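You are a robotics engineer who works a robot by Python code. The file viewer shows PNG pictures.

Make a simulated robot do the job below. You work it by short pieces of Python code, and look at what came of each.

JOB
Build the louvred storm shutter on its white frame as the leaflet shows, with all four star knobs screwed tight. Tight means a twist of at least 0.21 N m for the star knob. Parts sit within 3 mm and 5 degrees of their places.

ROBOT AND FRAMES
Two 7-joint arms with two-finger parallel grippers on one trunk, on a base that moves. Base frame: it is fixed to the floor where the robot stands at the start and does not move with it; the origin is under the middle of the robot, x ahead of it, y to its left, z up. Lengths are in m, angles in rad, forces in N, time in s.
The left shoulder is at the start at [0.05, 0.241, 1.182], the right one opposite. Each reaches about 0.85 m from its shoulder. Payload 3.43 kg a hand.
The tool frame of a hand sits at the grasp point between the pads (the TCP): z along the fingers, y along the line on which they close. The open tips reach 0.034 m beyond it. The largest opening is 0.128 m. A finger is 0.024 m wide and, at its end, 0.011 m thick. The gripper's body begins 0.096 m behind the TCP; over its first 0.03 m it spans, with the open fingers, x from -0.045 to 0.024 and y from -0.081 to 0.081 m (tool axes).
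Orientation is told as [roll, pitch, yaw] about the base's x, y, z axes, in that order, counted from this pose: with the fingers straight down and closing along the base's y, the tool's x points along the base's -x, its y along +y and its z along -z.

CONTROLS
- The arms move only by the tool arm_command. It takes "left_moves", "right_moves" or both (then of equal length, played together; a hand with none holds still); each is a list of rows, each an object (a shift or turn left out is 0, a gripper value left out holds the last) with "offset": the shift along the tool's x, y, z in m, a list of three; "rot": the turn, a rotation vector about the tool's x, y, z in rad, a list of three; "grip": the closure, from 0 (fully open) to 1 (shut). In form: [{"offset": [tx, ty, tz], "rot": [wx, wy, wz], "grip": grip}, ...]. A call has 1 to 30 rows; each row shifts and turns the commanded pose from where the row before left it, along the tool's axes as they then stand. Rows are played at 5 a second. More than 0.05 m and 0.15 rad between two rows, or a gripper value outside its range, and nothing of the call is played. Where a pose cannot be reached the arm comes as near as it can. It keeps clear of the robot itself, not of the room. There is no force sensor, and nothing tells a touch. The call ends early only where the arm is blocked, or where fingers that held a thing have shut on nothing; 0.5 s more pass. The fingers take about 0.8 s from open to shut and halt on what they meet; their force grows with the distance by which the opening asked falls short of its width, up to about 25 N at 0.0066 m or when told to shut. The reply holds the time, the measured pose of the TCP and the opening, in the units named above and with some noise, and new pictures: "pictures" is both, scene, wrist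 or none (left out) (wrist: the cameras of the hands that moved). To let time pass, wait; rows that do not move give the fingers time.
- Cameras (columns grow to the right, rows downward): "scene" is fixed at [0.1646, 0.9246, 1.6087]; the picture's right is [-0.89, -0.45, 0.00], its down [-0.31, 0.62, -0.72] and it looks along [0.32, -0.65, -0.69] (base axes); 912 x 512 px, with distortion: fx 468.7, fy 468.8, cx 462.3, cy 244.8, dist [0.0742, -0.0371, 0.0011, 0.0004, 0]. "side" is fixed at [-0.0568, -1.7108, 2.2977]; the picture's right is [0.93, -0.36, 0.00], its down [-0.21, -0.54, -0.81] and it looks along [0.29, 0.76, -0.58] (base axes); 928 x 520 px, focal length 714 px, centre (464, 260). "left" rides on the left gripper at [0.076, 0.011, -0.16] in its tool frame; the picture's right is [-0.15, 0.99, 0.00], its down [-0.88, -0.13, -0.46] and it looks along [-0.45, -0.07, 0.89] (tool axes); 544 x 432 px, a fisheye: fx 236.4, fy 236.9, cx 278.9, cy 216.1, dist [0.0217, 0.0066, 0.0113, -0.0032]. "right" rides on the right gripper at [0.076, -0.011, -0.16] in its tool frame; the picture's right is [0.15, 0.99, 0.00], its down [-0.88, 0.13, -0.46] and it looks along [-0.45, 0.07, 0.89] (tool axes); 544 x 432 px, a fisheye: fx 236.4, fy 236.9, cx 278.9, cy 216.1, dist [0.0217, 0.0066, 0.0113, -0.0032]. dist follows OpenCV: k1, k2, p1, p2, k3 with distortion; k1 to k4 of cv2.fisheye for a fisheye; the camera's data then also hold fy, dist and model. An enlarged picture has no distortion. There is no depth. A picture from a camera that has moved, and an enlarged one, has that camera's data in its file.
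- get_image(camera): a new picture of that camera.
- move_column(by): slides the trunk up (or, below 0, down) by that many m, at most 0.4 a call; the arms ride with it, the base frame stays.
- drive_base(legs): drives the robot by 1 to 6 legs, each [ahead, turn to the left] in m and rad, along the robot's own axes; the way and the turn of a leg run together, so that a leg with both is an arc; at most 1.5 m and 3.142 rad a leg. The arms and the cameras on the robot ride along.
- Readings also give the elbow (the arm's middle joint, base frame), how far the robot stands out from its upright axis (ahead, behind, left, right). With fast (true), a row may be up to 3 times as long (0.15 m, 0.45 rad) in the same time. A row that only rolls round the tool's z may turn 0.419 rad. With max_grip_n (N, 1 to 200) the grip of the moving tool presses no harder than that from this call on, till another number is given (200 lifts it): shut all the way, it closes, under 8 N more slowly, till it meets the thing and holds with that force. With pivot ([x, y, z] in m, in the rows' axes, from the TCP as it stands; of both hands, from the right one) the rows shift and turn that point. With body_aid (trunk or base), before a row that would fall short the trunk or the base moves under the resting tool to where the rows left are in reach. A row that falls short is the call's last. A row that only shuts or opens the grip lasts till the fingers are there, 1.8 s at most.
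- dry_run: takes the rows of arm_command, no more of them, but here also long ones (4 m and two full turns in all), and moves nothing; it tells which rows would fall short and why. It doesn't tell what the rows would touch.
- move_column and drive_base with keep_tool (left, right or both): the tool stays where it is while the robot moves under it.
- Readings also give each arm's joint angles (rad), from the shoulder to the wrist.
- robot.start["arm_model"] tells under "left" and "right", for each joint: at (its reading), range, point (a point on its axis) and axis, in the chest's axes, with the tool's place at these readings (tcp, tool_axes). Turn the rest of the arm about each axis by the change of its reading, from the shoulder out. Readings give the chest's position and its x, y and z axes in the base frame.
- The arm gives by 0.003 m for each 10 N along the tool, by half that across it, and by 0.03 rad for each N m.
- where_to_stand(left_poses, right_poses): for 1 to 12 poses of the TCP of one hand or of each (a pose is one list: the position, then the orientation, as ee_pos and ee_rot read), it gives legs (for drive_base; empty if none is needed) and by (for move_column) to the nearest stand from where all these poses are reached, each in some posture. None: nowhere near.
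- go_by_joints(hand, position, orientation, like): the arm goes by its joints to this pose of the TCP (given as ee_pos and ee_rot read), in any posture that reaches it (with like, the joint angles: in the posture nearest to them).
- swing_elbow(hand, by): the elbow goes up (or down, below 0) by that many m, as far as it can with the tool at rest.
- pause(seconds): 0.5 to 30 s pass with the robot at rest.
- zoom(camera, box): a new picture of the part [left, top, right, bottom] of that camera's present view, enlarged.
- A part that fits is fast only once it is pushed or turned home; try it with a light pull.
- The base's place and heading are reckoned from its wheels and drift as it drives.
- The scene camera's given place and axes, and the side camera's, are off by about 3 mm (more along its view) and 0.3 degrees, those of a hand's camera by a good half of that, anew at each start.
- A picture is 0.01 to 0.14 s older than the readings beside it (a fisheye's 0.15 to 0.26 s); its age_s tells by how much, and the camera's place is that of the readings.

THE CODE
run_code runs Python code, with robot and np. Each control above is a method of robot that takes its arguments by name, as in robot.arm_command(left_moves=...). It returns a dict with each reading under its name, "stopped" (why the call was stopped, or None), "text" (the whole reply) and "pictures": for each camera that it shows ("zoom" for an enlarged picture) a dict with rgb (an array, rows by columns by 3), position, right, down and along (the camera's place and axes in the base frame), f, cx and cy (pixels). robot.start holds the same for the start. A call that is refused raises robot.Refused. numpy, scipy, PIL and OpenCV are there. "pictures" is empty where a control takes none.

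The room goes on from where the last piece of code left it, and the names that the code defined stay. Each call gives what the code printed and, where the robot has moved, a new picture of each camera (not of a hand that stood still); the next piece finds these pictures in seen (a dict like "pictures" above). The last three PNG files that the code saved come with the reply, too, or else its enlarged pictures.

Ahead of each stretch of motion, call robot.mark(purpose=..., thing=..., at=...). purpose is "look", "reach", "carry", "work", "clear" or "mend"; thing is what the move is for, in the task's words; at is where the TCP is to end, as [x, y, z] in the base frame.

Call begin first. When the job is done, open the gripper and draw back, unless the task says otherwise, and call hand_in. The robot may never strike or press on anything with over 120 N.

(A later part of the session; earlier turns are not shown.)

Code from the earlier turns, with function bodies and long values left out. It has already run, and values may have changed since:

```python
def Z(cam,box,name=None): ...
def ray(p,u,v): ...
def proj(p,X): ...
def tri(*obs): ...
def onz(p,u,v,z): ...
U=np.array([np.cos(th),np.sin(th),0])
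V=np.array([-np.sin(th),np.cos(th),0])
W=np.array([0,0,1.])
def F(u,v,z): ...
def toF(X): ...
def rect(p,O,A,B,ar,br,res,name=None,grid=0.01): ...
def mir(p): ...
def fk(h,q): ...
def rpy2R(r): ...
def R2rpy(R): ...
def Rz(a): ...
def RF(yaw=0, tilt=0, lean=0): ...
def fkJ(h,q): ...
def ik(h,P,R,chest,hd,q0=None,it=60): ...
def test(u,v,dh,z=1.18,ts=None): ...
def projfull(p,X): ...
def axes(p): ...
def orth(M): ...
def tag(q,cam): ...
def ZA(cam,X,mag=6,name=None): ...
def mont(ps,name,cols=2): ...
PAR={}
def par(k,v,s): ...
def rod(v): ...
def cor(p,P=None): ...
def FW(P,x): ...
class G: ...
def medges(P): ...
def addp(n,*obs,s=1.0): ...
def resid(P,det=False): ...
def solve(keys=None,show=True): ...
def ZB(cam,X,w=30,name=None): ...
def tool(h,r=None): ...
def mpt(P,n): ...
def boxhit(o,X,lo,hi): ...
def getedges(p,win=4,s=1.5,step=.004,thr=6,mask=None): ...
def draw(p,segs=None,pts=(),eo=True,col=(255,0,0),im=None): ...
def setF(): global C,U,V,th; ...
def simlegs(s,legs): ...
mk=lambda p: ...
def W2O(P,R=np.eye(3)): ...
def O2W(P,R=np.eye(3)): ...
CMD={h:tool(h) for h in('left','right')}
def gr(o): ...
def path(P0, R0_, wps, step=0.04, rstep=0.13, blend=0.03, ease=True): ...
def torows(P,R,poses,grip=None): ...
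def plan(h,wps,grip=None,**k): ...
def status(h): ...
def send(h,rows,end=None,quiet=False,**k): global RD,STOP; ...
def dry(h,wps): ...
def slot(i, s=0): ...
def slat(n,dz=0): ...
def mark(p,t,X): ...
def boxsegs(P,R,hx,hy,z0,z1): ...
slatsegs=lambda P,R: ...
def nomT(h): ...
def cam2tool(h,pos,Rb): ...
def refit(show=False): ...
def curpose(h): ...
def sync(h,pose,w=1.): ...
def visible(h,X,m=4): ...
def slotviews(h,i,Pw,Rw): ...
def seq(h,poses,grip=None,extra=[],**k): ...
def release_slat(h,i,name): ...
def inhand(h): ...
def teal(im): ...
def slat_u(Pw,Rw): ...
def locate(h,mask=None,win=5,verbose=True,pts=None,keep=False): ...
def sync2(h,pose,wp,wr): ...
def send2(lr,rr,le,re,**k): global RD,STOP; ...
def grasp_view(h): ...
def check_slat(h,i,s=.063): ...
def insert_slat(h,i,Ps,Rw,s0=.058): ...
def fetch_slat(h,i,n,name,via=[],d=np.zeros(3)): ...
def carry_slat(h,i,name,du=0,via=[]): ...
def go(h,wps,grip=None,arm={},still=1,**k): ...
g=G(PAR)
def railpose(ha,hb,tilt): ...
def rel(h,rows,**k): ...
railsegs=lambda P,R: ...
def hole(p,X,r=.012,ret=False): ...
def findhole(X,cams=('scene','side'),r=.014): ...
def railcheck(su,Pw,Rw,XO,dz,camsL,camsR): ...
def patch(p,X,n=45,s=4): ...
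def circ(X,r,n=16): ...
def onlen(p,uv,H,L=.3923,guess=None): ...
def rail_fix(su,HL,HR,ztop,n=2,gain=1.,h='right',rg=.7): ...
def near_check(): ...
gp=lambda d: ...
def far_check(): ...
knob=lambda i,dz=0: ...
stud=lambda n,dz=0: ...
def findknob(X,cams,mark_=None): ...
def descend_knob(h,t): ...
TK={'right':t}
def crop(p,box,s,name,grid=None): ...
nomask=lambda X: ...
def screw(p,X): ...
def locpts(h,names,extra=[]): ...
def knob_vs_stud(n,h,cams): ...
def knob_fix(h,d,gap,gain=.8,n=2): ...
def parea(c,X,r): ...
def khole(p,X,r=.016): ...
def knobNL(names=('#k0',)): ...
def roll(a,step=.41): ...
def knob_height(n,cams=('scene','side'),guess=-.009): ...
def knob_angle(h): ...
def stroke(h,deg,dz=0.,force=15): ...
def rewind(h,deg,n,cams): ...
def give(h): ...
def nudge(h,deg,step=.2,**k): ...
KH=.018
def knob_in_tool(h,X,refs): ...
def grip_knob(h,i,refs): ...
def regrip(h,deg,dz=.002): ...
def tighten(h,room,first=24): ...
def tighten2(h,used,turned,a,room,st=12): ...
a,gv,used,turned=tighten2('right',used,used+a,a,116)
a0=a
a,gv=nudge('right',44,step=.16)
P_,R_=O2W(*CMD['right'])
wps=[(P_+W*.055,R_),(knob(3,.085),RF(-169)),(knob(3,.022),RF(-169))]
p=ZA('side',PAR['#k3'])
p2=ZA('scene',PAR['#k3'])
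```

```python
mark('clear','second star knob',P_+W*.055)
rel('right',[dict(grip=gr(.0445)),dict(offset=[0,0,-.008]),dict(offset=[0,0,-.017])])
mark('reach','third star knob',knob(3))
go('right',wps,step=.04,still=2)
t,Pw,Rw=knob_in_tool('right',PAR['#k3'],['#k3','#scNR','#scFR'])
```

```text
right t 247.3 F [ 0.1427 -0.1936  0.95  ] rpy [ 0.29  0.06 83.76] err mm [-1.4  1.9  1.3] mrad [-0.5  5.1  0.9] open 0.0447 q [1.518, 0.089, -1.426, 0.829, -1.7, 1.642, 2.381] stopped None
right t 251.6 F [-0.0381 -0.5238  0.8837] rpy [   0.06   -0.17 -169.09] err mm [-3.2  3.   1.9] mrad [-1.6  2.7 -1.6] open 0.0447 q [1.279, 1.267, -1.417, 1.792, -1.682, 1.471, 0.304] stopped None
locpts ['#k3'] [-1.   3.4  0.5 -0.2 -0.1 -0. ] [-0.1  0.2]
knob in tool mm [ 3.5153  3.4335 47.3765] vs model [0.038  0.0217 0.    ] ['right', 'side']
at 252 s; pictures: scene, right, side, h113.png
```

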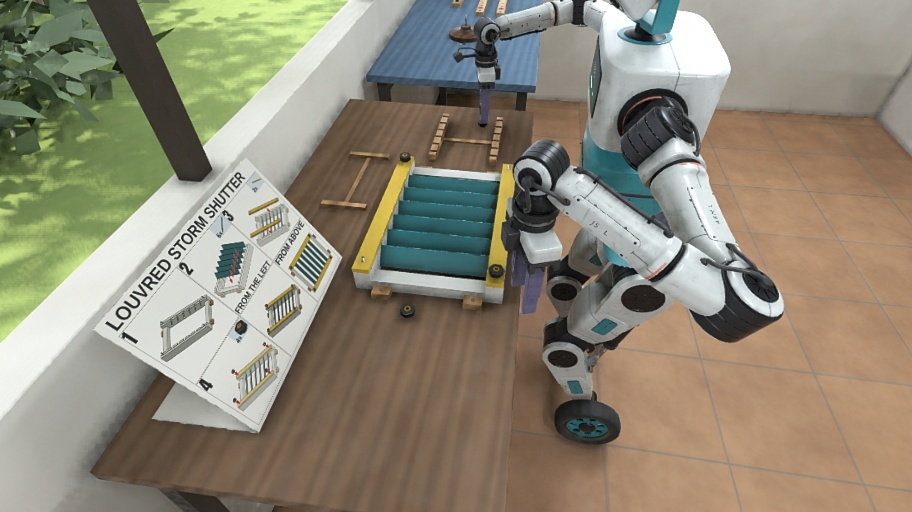

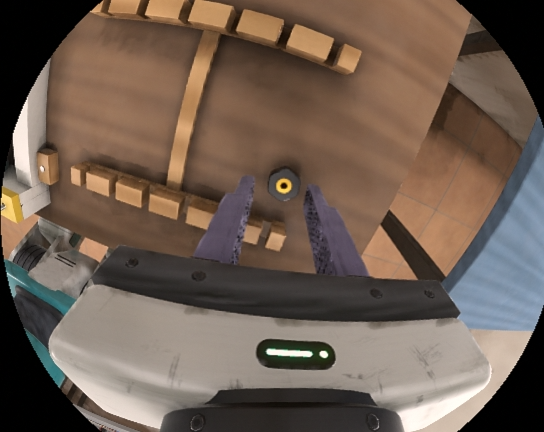

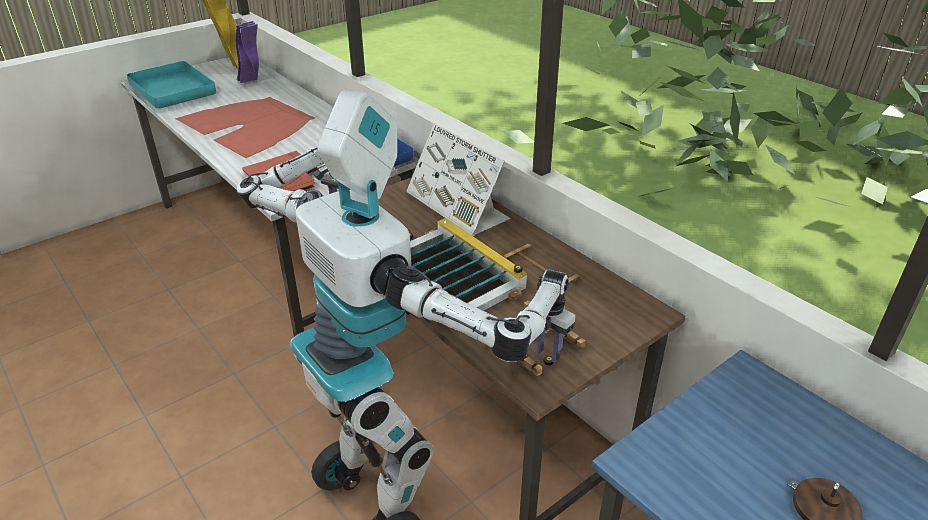

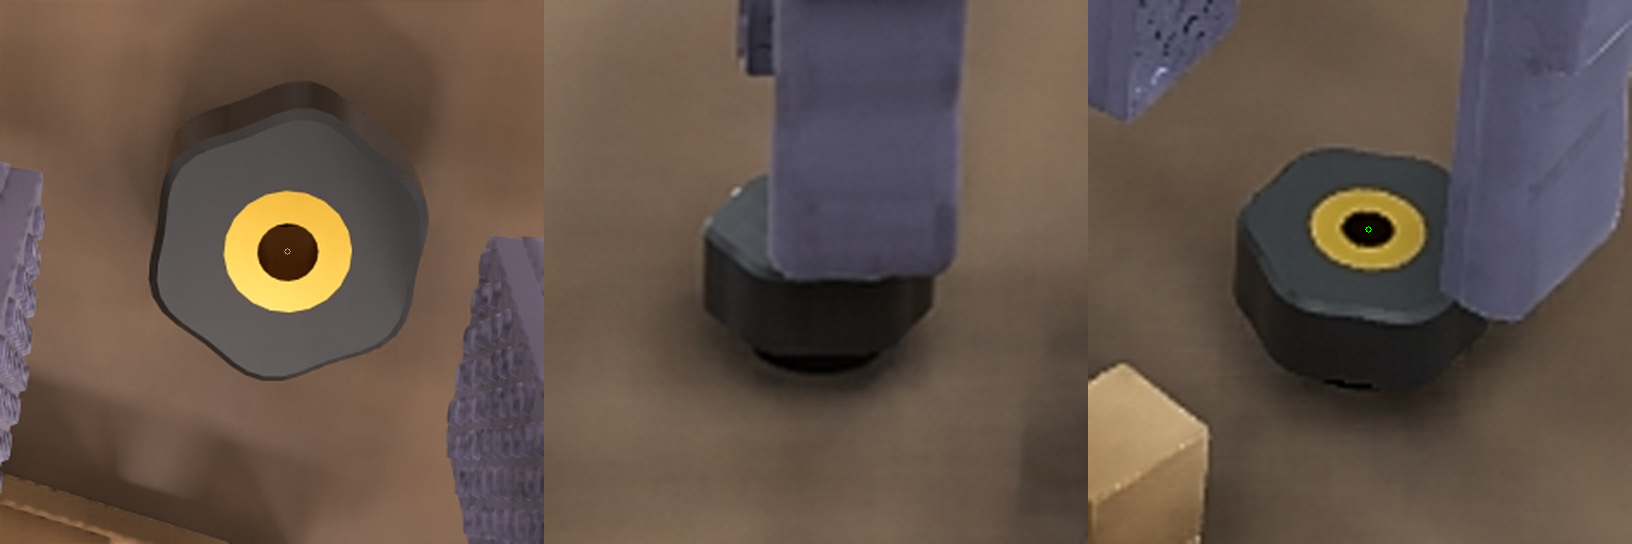

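```python
t=t.copy();t[2]=.0462;descend_knob('right',t)
t,Pw,Rw=knob_in_tool('right',PAR['#k3'],['#k3','#scNR','#scFR'])
if abs(t[0])<.003 and abs(t[1])<.003 and .018<t[2]<.0245:
    rel('right',([dict(offset=[t[0]*.6,t[1]*.5,0])] if abs(t[0])>.0007 else [])+[dict(grip=1.)])
    t,Pw,Rw=knob_in_tool('right',PAR['#k3'],['#scNR','#scFR']);TK['right']=t;sync2('right',(Pw,Rw),.8,.5)
    knob_angle('right')
```

```text
right t 252.6 F [-0.0342 -0.5263  0.8578] rpy [   0.     -0.17 -169.09] err mm [-3.   3.   0.7] mrad [-0.6  2.9 -1.6] open 0.0447 q [1.234, 1.246, -1.436, 1.751, -1.709, 1.412, 0.288] stopped None
locpts ['#k3'] [-1.   3.2  0.2 -0.2 -0.  -0. ] [-0.   0.1]
knob in tool mm [ 0.6027 -1.0305 21.0155] vs model [-0.0104 -0.0407  0.    ] ['right', 'side']
right t 253.7 F [-0.0343 -0.5264  0.8577] rpy [  -0.06   -0.11 -169.21] err mm [-3.1  2.8  0.6] mrad [ 0.6  2.2 -3.6] open 0.0286 q [1.234, 1.246, -1.436, 1.751, -1.709, 1.412, 0.288] stopped None
locpts [] [0. 0. 0. 0. 0. 0.] []
knob in tool mm [ 0.9979 -0.4028 19.699 ] vs model [ 3.5473 -0.6199  0.    ] ['right', 'side']
knob angle in fingers 1.4 deg r 15.45 amp 0.72 centre [ 0.3  -0.32 21.5 ]
at 254 s; pictures: scene, right, side, h114.png, h115.png
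```

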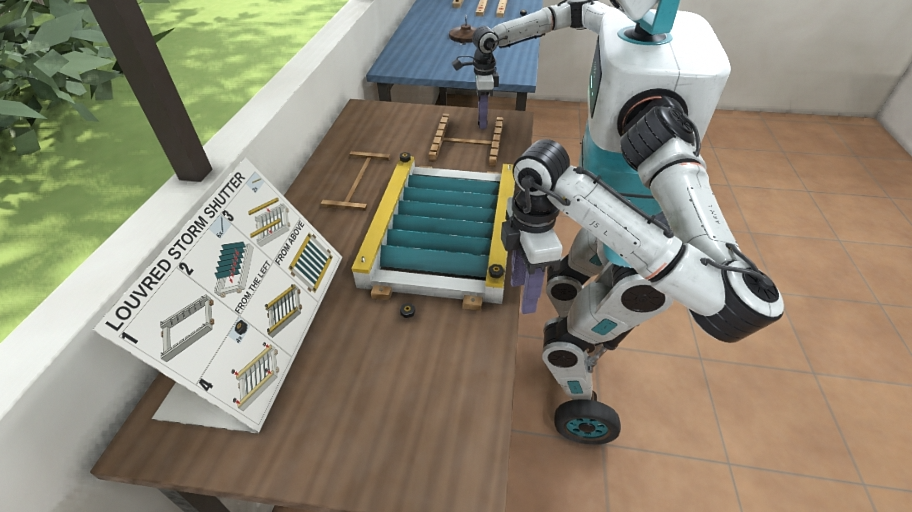

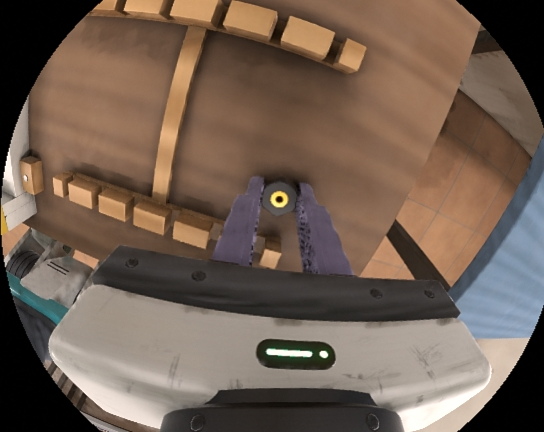

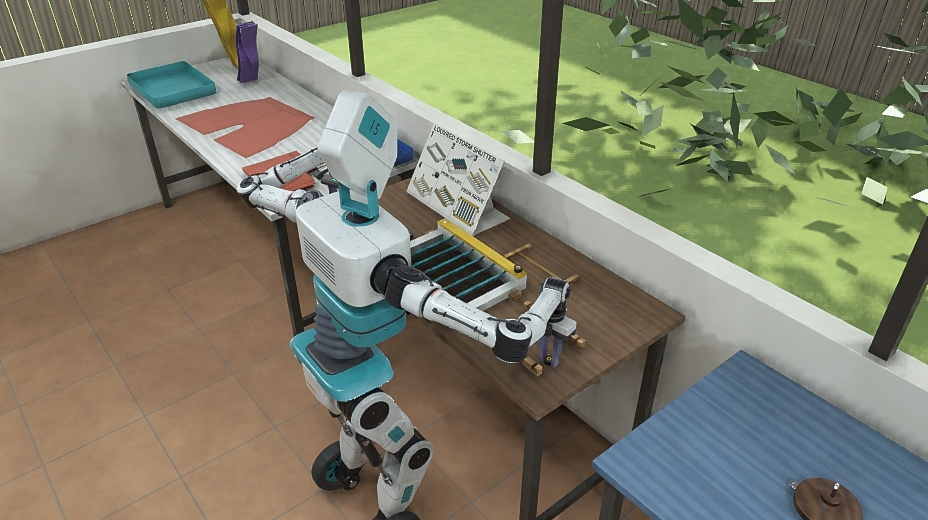

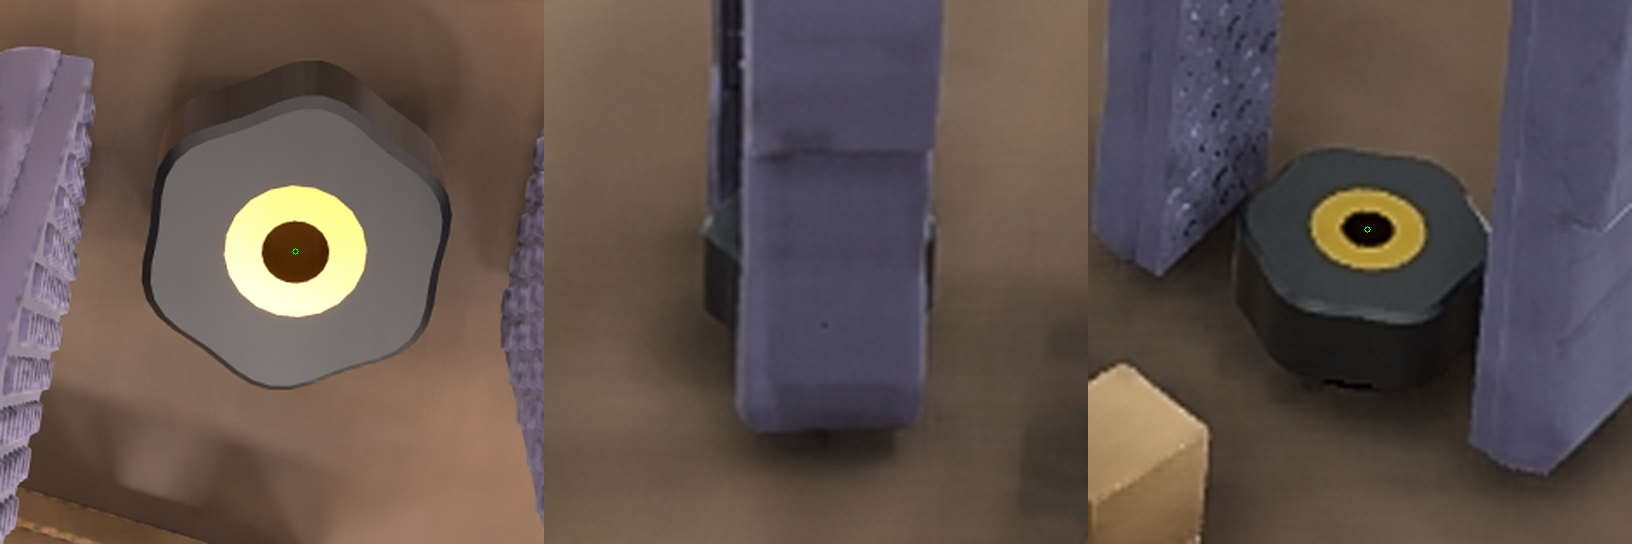

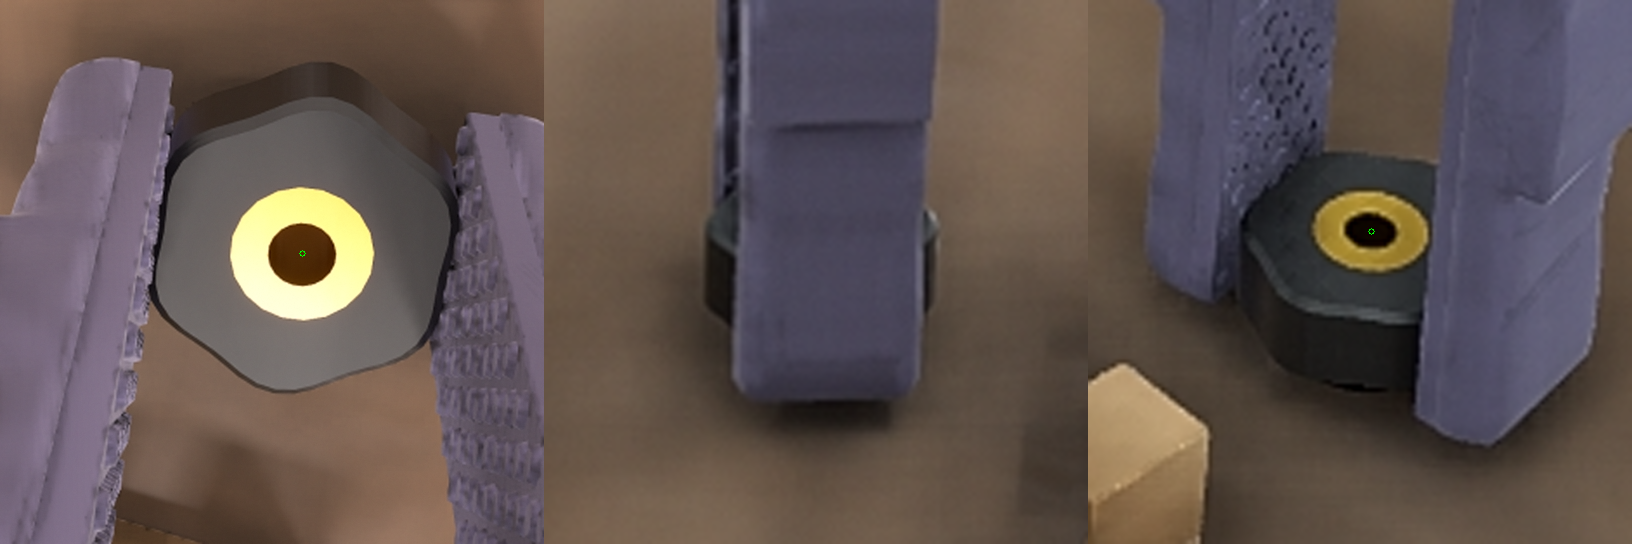

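```python
TK['right']=np.array([.0007,-.0004,.0203])
mark('carry','third star knob',stud('NR'))
P_,R_=O2W(*CMD['right']);A=P_+W*.1;B=stud('NR',.03)
wps=[(P_+W*.035,R_),(A+(B-A)*.12,RF(-125)),((A+B)/2,RF(-40)),(B,RF(60)),(stud('NR',.005),RF(68))]
go('right',wps,step=.035,still=2)
locpts('right',['#scFR','#scNR'])
d=knob_vs_stud('NR','right',('scene','side','right'))
```

```text
right t 261.5 F [-0.143  -0.1967  0.9411] rpy [ 0.23  0.06 67.83] err mm [ 0.6 -0.5  1. ] mrad [ 0.6  4.1 -3. ] open 0.0286 q [1.428, 0.506, -1.452, 2.218, -1.639, 1.682, -2.656] stopped None
locpts ['#scNR'] [ 1.2  0.5  0.4 -0.   0.1  0. ] [0.1 0. ]
seen by ['scene', 'right'] top [-0.1446 -0.1955  0.9214] [0.01 0.01] bottom - stud top mm [-1.09  0.64  7.87] in tool [ 1.04 -0.46 19.52]
at 262 s; pictures: scene, right, side, h117.png
```

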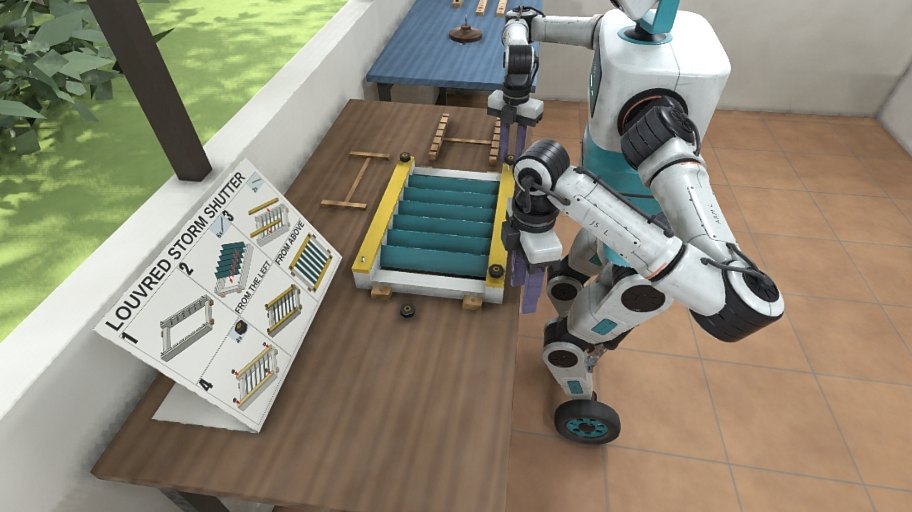

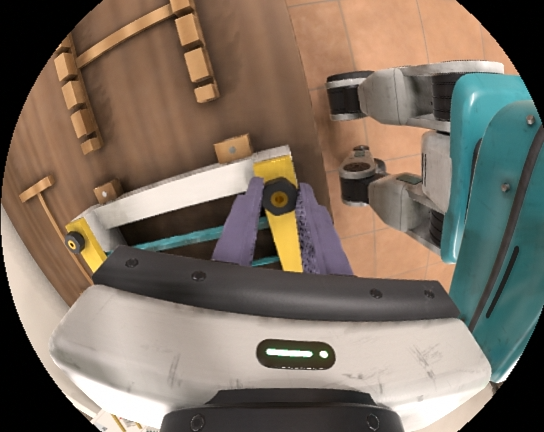

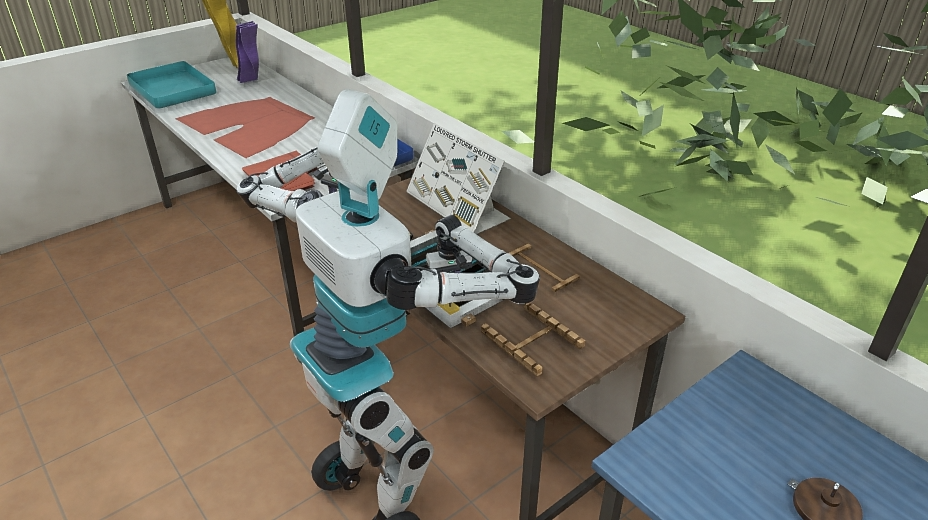

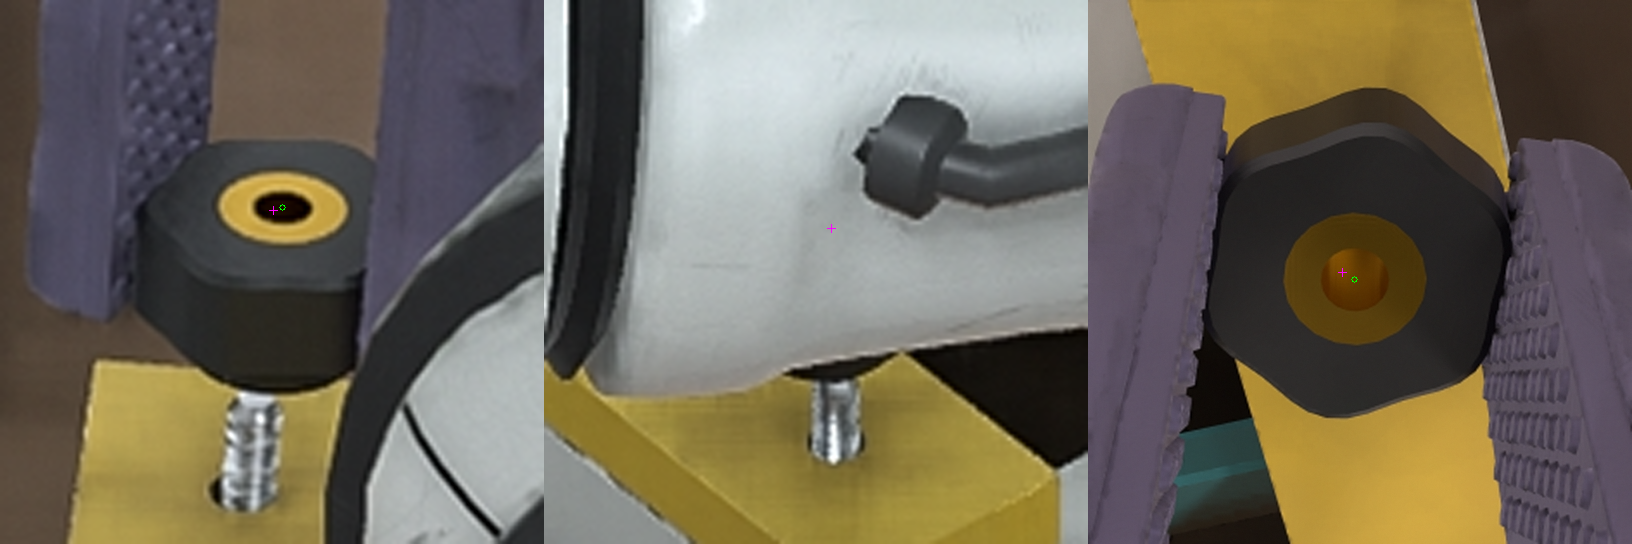

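```python
for n in('FR','NL'): PAR['#k'+n]=stud(n)*[1,1,0]+W*(g.zt+.012+KH-.00005)
locpts('right',['#scFR','#scNR','#kFR'])
d=knob_vs_stud('NR','right',('scene','right'))
knob_fix('right',d,.0025,.7)
locpts('right',['#scFR','#scNR','#kFR'])
d=knob_vs_stud('NR','right',('scene','side','right'))
```

```text
locpts ['#scNR'] [ 1.2  0.5  0.4 -0.   0.1  0. ] [0.1 0. ]
seen by ['scene', 'right'] top [-0.1446 -0.1955  0.9214] [0.01 0.01] bottom - stud top mm [-1.09  0.64  7.87] in tool [ 1.03 -0.46 19.53]
right t 262.2 F [-0.1439 -0.1973  0.9349] rpy [ 0.23  0.06 67.83] err mm [-1.1 -0.7  0.2] mrad [ 0.6  4.1 -3. ] open 0.0286 q [1.417, 0.508, -1.463, 2.215, -1.656, 1.676, -2.658] stopped None
locpts ['#scNR'] [ 2.6  2.1  1.1 -0.1  0.2  0. ] [0.1 0.1]
seen by ['scene', 'right'] top [-0.1441 -0.1959  0.9157] [0.16 0.16] bottom - stud top mm [-0.61  0.24  2.13] in tool [ 1.39 -0.69 18.53]
at 262 s; pictures: scene, right, side, h117.png, h118.png
```

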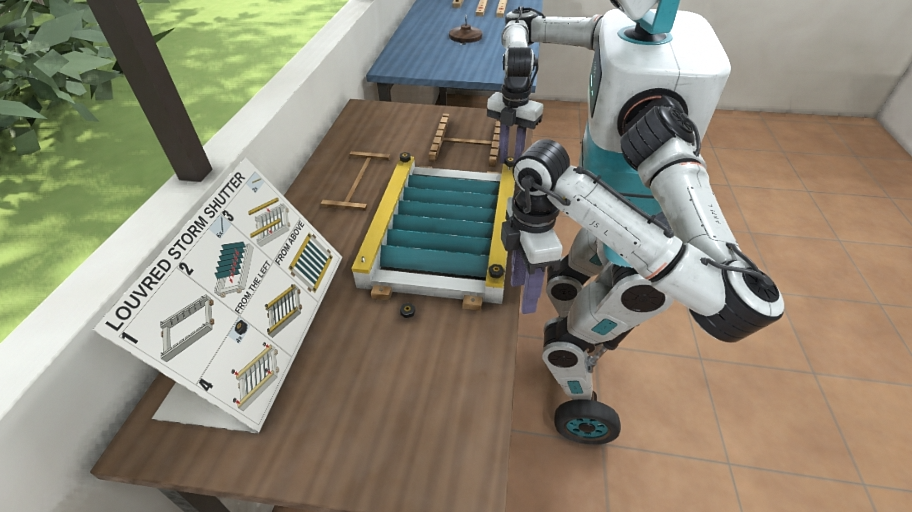

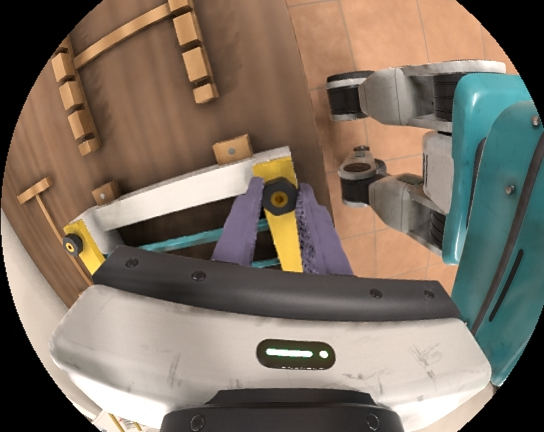

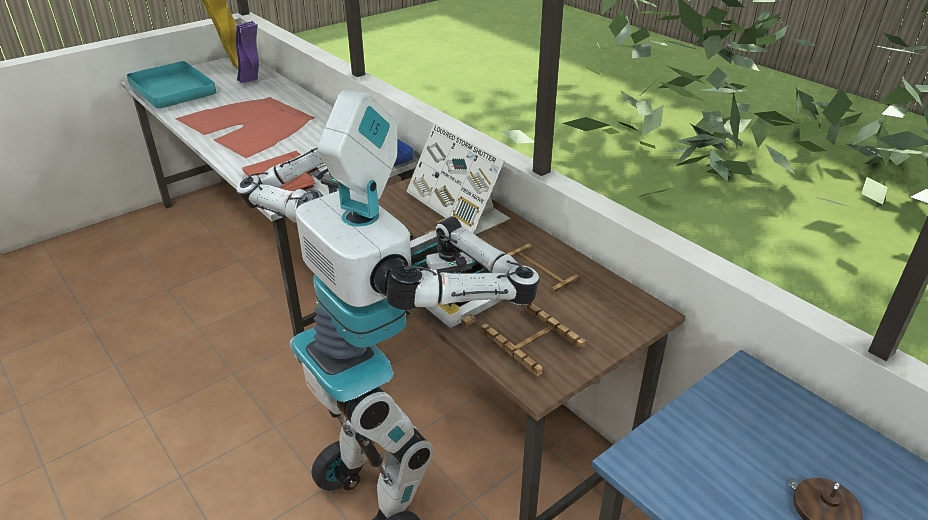

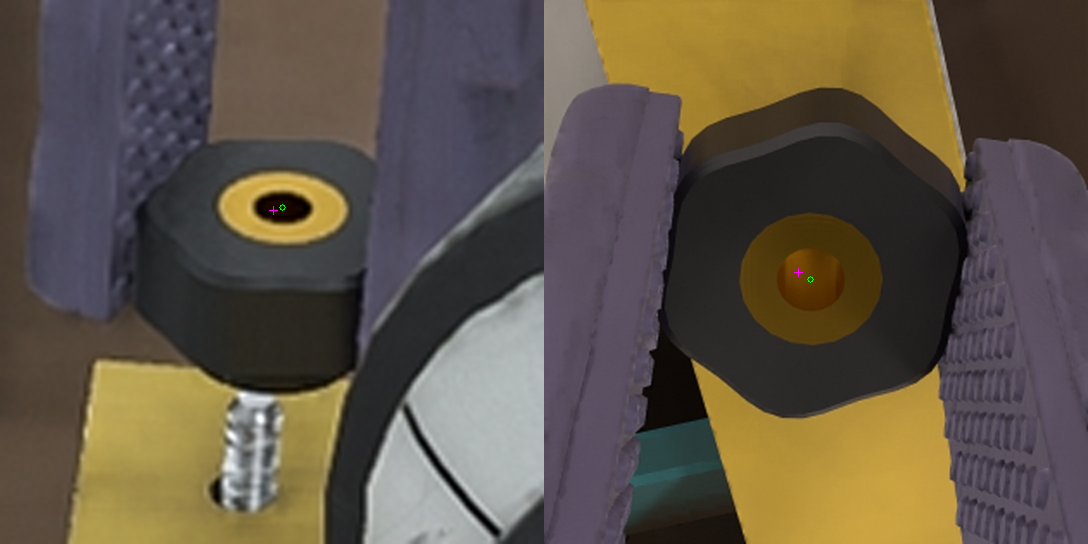

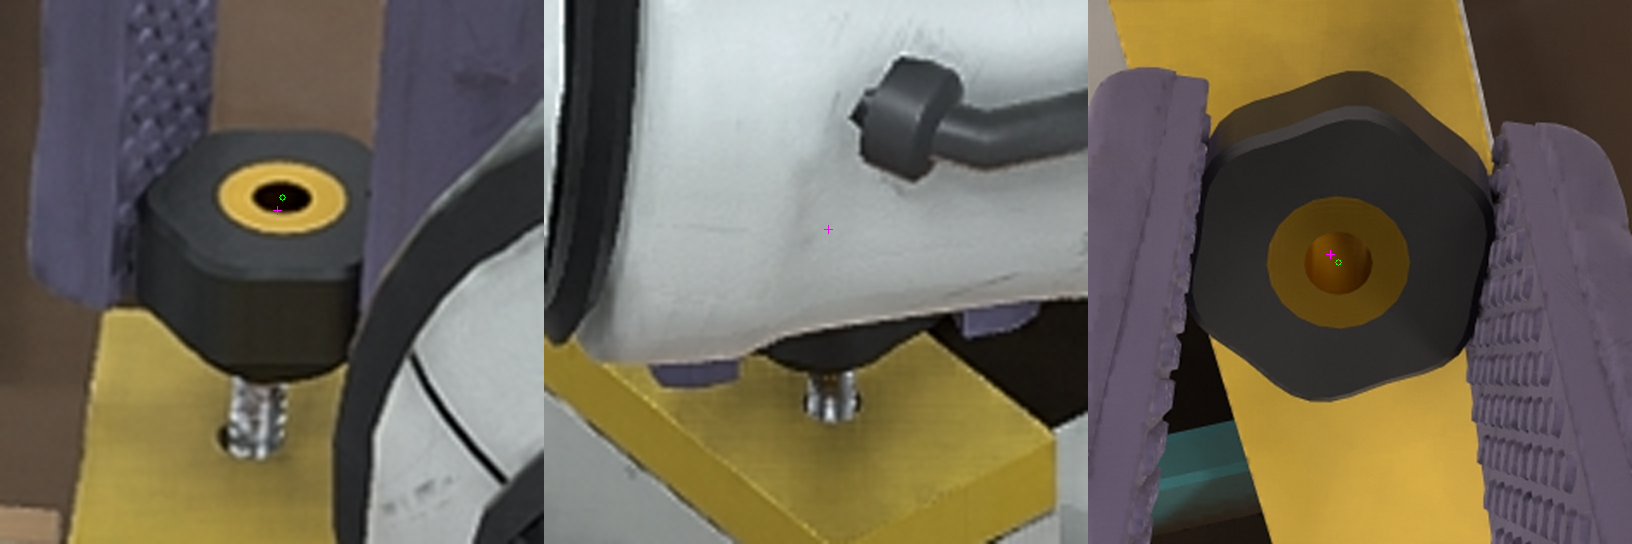

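```python
P,R=O2W(*CMD['right'])
P1=P+U*.0003-W*.001
seq('right',[(P1,R),(P1-W*.0025,R),(P1-W*.0047,R)],extra=[dict(),dict()])
locpts('right',['#scFR','#scNR','#kFR'])
d=knob_vs_stud('NR','right',('scene','side','right'))
```

```text
right t 263.3 F [-0.1408 -0.1969  0.9295] rpy [ 0.23  0.11 67.77] err mm [ 1.7 -0.3  0.5] mrad [-0.4  4.5 -4. ] open 0.0286 q [1.405, 0.508, -1.475, 2.206, -1.672, 1.667, -2.667] stopped None
locpts ['#scNR'] [ 2.4  1.9  1.  -0.1  0.2  0. ] [0.1 0.1]
seen by ['scene', 'right'] top [-0.1427 -0.1956  0.9093] [0.14 0.14] bottom - stud top mm [ 0.74  0.61 -4.26] in tool [ 0.64 -0.54 20.34]
at 263 s; pictures: scene, right, side, h119.png
```

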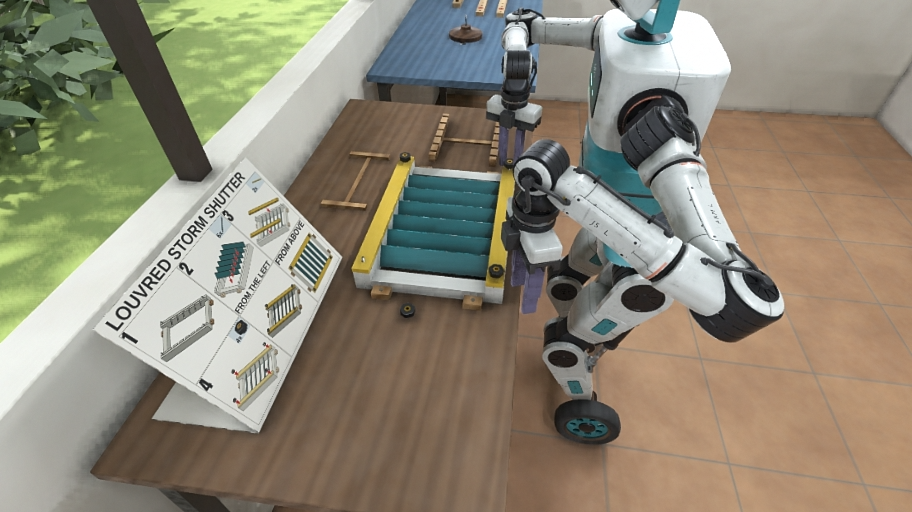

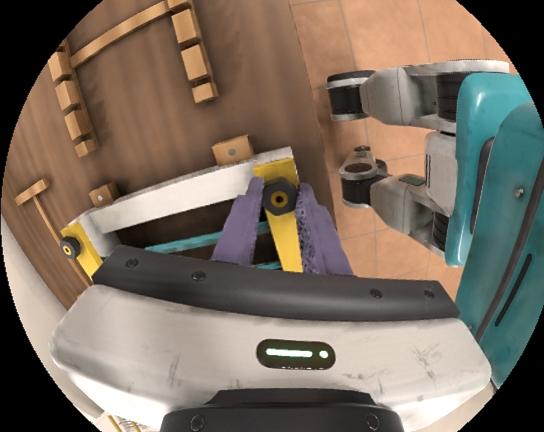

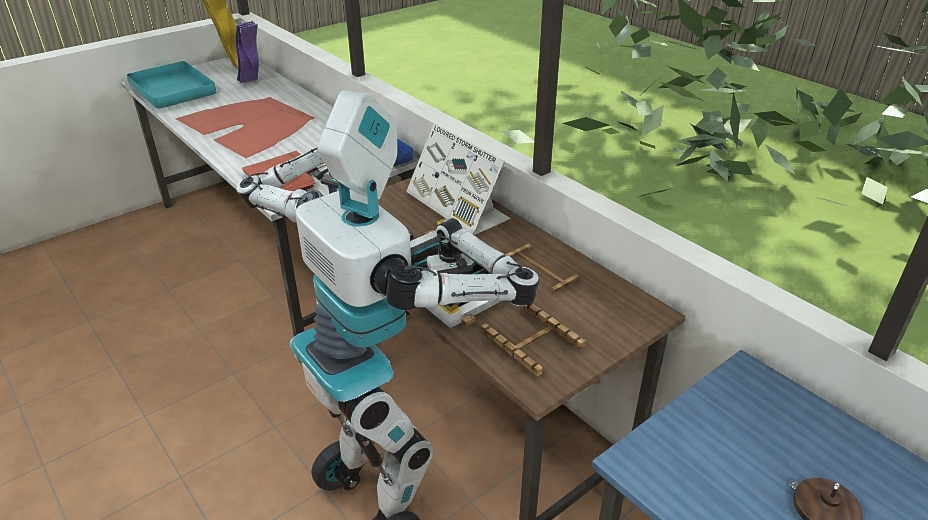

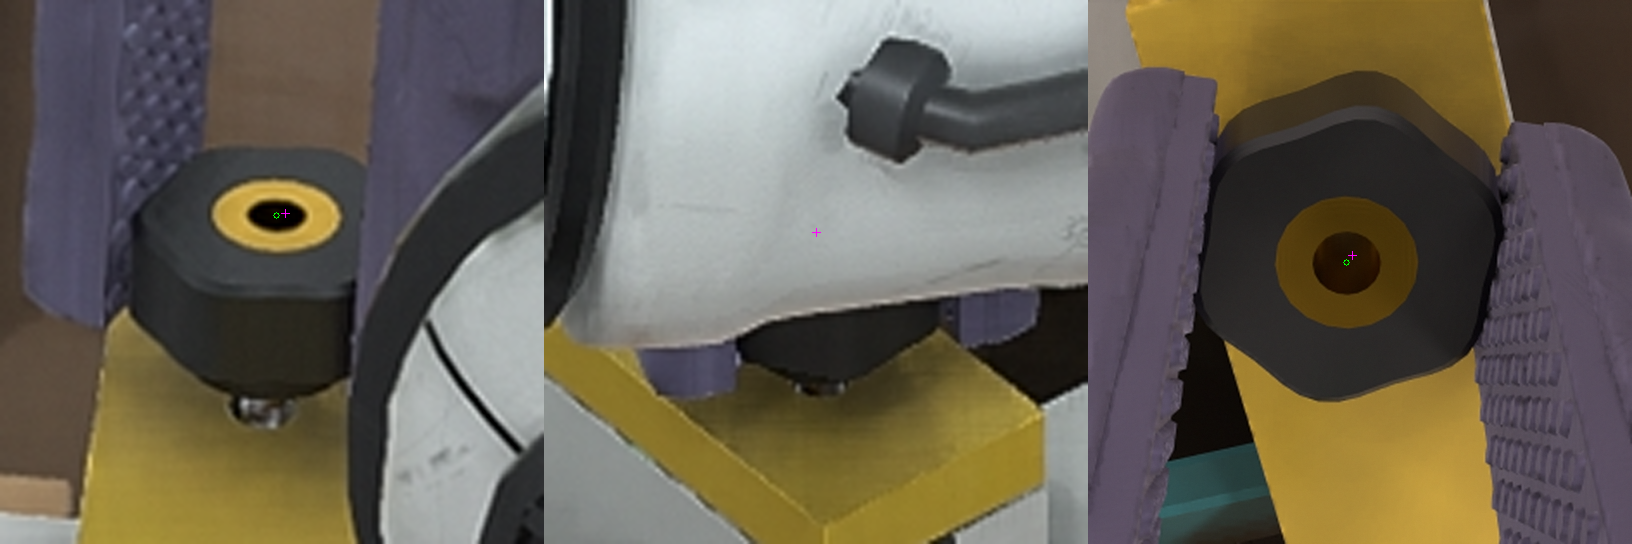

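```python
P,R=O2W(*CMD['right']);print(toF(P))
mark('work','third star knob',stud('NR',-.0105))
P1=P-V*.0008-U*.0004
seq('right',[(P1-W*.0026,R),(P1-W*.0052,R)],extra=[dict()])
inhand('right');o=knob_height('NR',('scene',),-.0075)
if o.get('scene',9)<4.6:
    rel('right',roll(np.radians(308),.38))
    a,t=knob_angle('right');print(give('right'))
    knob_height('NR',('scene','side','right'),-.008)
```

```text
[-0.1425 -0.1966  0.929 ]
right t 264.0 F [-0.1431 -0.1969  0.9264] rpy [-0.   -0.23 67.71] err mm [-0.2  0.5  2.6] mrad [ 3.7 -1.5 -5. ] open 0.0283 q [1.4, 0.511, -1.48, 2.215, -1.688, 1.662, -2.663] stopped None
gap to rail mm {'scene': np.float64(3.91)}
right t 267.6 F [-0.1414 -0.1965  0.9258] rpy [ -0.11   0.23 119.62] err mm [1.5 0.9 2. ] mrad [-2.5 -3.7 -6.6] open 0.0283 q [1.285, 0.49, -1.372, 2.215, -1.742, 1.772, 2.707] stopped None
knob angle in fingers 4.8 deg r 15.40 amp 0.67 centre [ 0.43 -0.29 21.5 ]
-7.457851528279593
gap to rail mm {'scene': np.float64(3.1)}
at 268 s; pictures: scene, right, side, h120.png, h121.png
```

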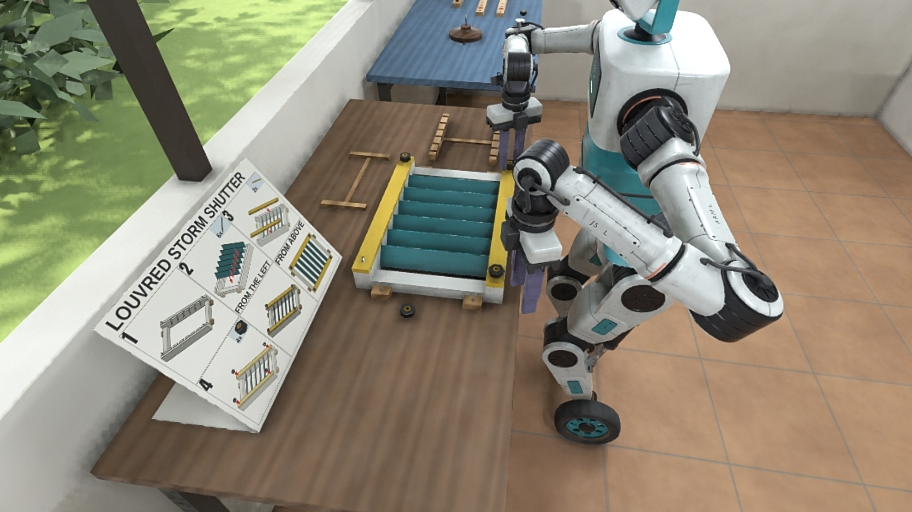

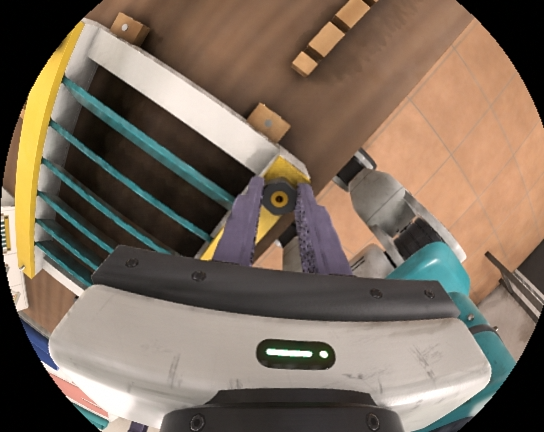

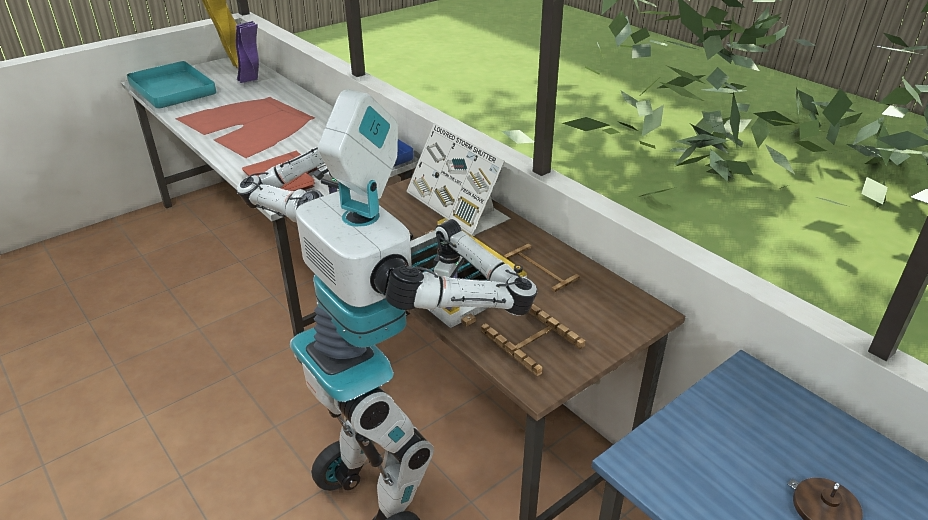

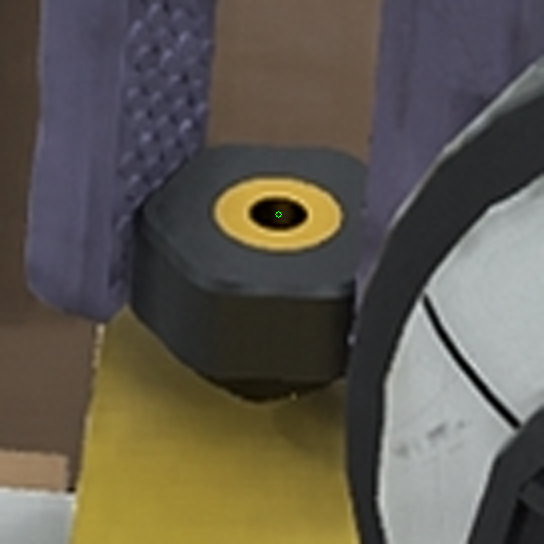

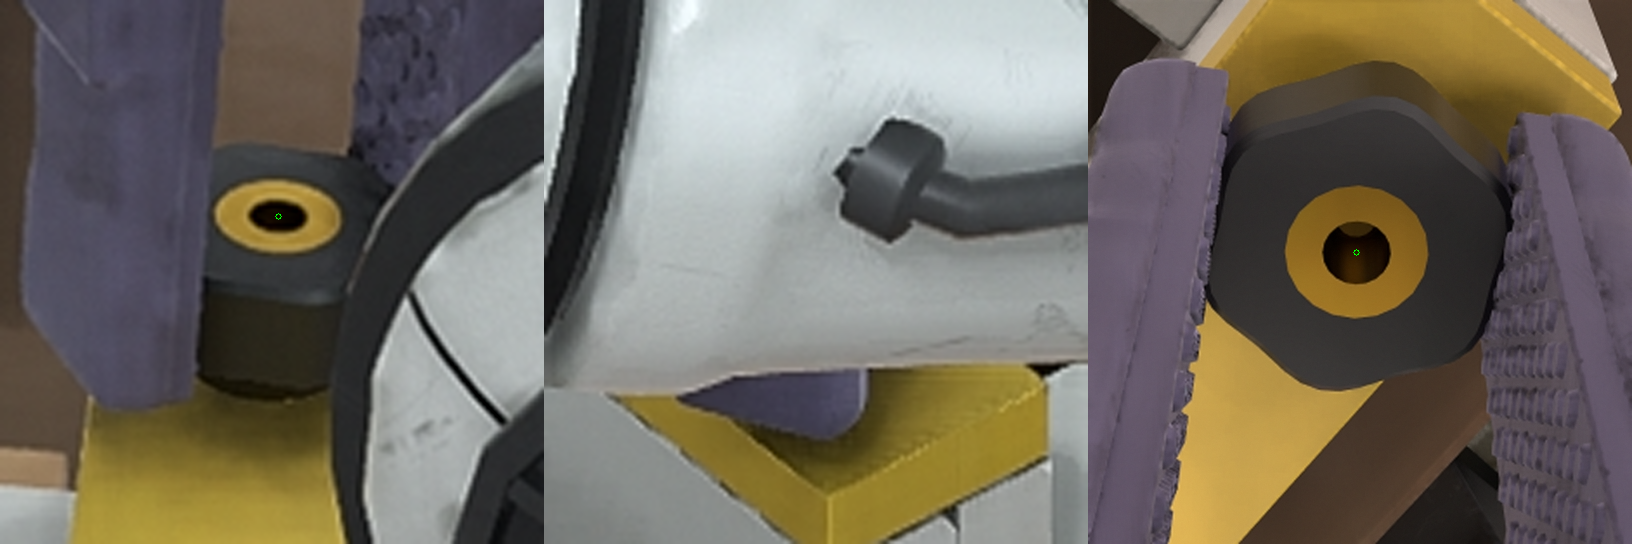

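```python
for i in range(3):
    o=rewind('right',300-a,'NR',('scene','right'))
    a,t=stroke('right',300-a)
    print('give',give('right'));o=knob_height('NR',('scene',),-.009)
    if a is None or abs(a)>12: break
```

```text
right t 271.4 F [-0.1438 -0.1975  0.9246] rpy [ 0.23 -0.29 55.11] err mm [-0.8 -0.2  0.8] mrad [ 6.4  0.4 -1. ] open 0.042 q [1.471, 0.515, -1.55, 2.218, -1.658, 1.595, -2.433] stopped None
gap to rail mm {'scene': np.float64(3.13)}
right t 275.6 F [-0.1427 -0.1968  0.9243] rpy [ -0.06   0.17 119.85] err mm [0.3 0.6 0.5] mrad [-2.1 -2.4 -2.6] open 0.0301 q [1.292, 0.494, -1.384, 2.213, -1.74, 1.758, 2.7] stopped None
knob angle in fingers -0.4 deg r 15.46 amp 0.70 centre [ 0.12 -0.32 21.5 ]
give -2.2833118362157214
gap to rail mm {'scene': np.float64(2.29)}
right t 279.4 F [-0.1439 -0.1979  0.9234] rpy [-0.06  0.06 60.78] err mm [-1.  -0.5 -0.4] mrad [-1.4 -0.4  6.1] open 0.0424 q [1.471, 0.51, -1.555, 2.217, -1.658, 1.599, -2.529] stopped None
gap to rail mm {'scene': np.float64(2.3)}
right t 283.8 F [-0.1436 -0.197   0.923 ] rpy [ -0.17  -0.06 119.62] err mm [-0.7  0.4 -0.8] mrad [ 2.4 -2.1 -6.6] open 0.028 q [1.29, 0.497, -1.386, 2.218, -1.745, 1.752, 2.704] stopped None
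knob angle in fingers -7.6 deg r 15.42 amp 0.75 centre [ 1.59 -0.39 21.5 ]
give -5.069220606152308
gap to rail mm {'scene': np.float64(1.45)}
right t 287.4 F [-0.1435 -0.1982  0.9248] rpy [ 0.17 -0.06 67.65] err mm [-0.5 -0.8  1. ] mrad [2.1 2.4 0.5] open 0.0422 q [1.475, 0.52, -1.559, 2.218, -1.656, 1.59, -2.655] stopped None
gap to rail mm {'scene': np.float64(1.46)}
right t 291.8 F [-0.1415 -0.1983  0.9225] rpy [ -0.17   0.17 119.62] err mm [ 1.4 -0.9 -1.3] mrad [-1.1 -4.1 -6.6] open 0.0291 q [1.293, 0.501, -1.388, 2.217, -1.744, 1.752, 2.704] stopped None
knob angle in fingers 2.5 deg r 15.30 amp 0.69 centre [-0.12 -0.4  21.5 ]
give -6.65528505548648
gap to rail mm {'scene': np.float64(0.64)}
at 292 s; pictures: scene, side, h125.png, h126.png, h127.png
```

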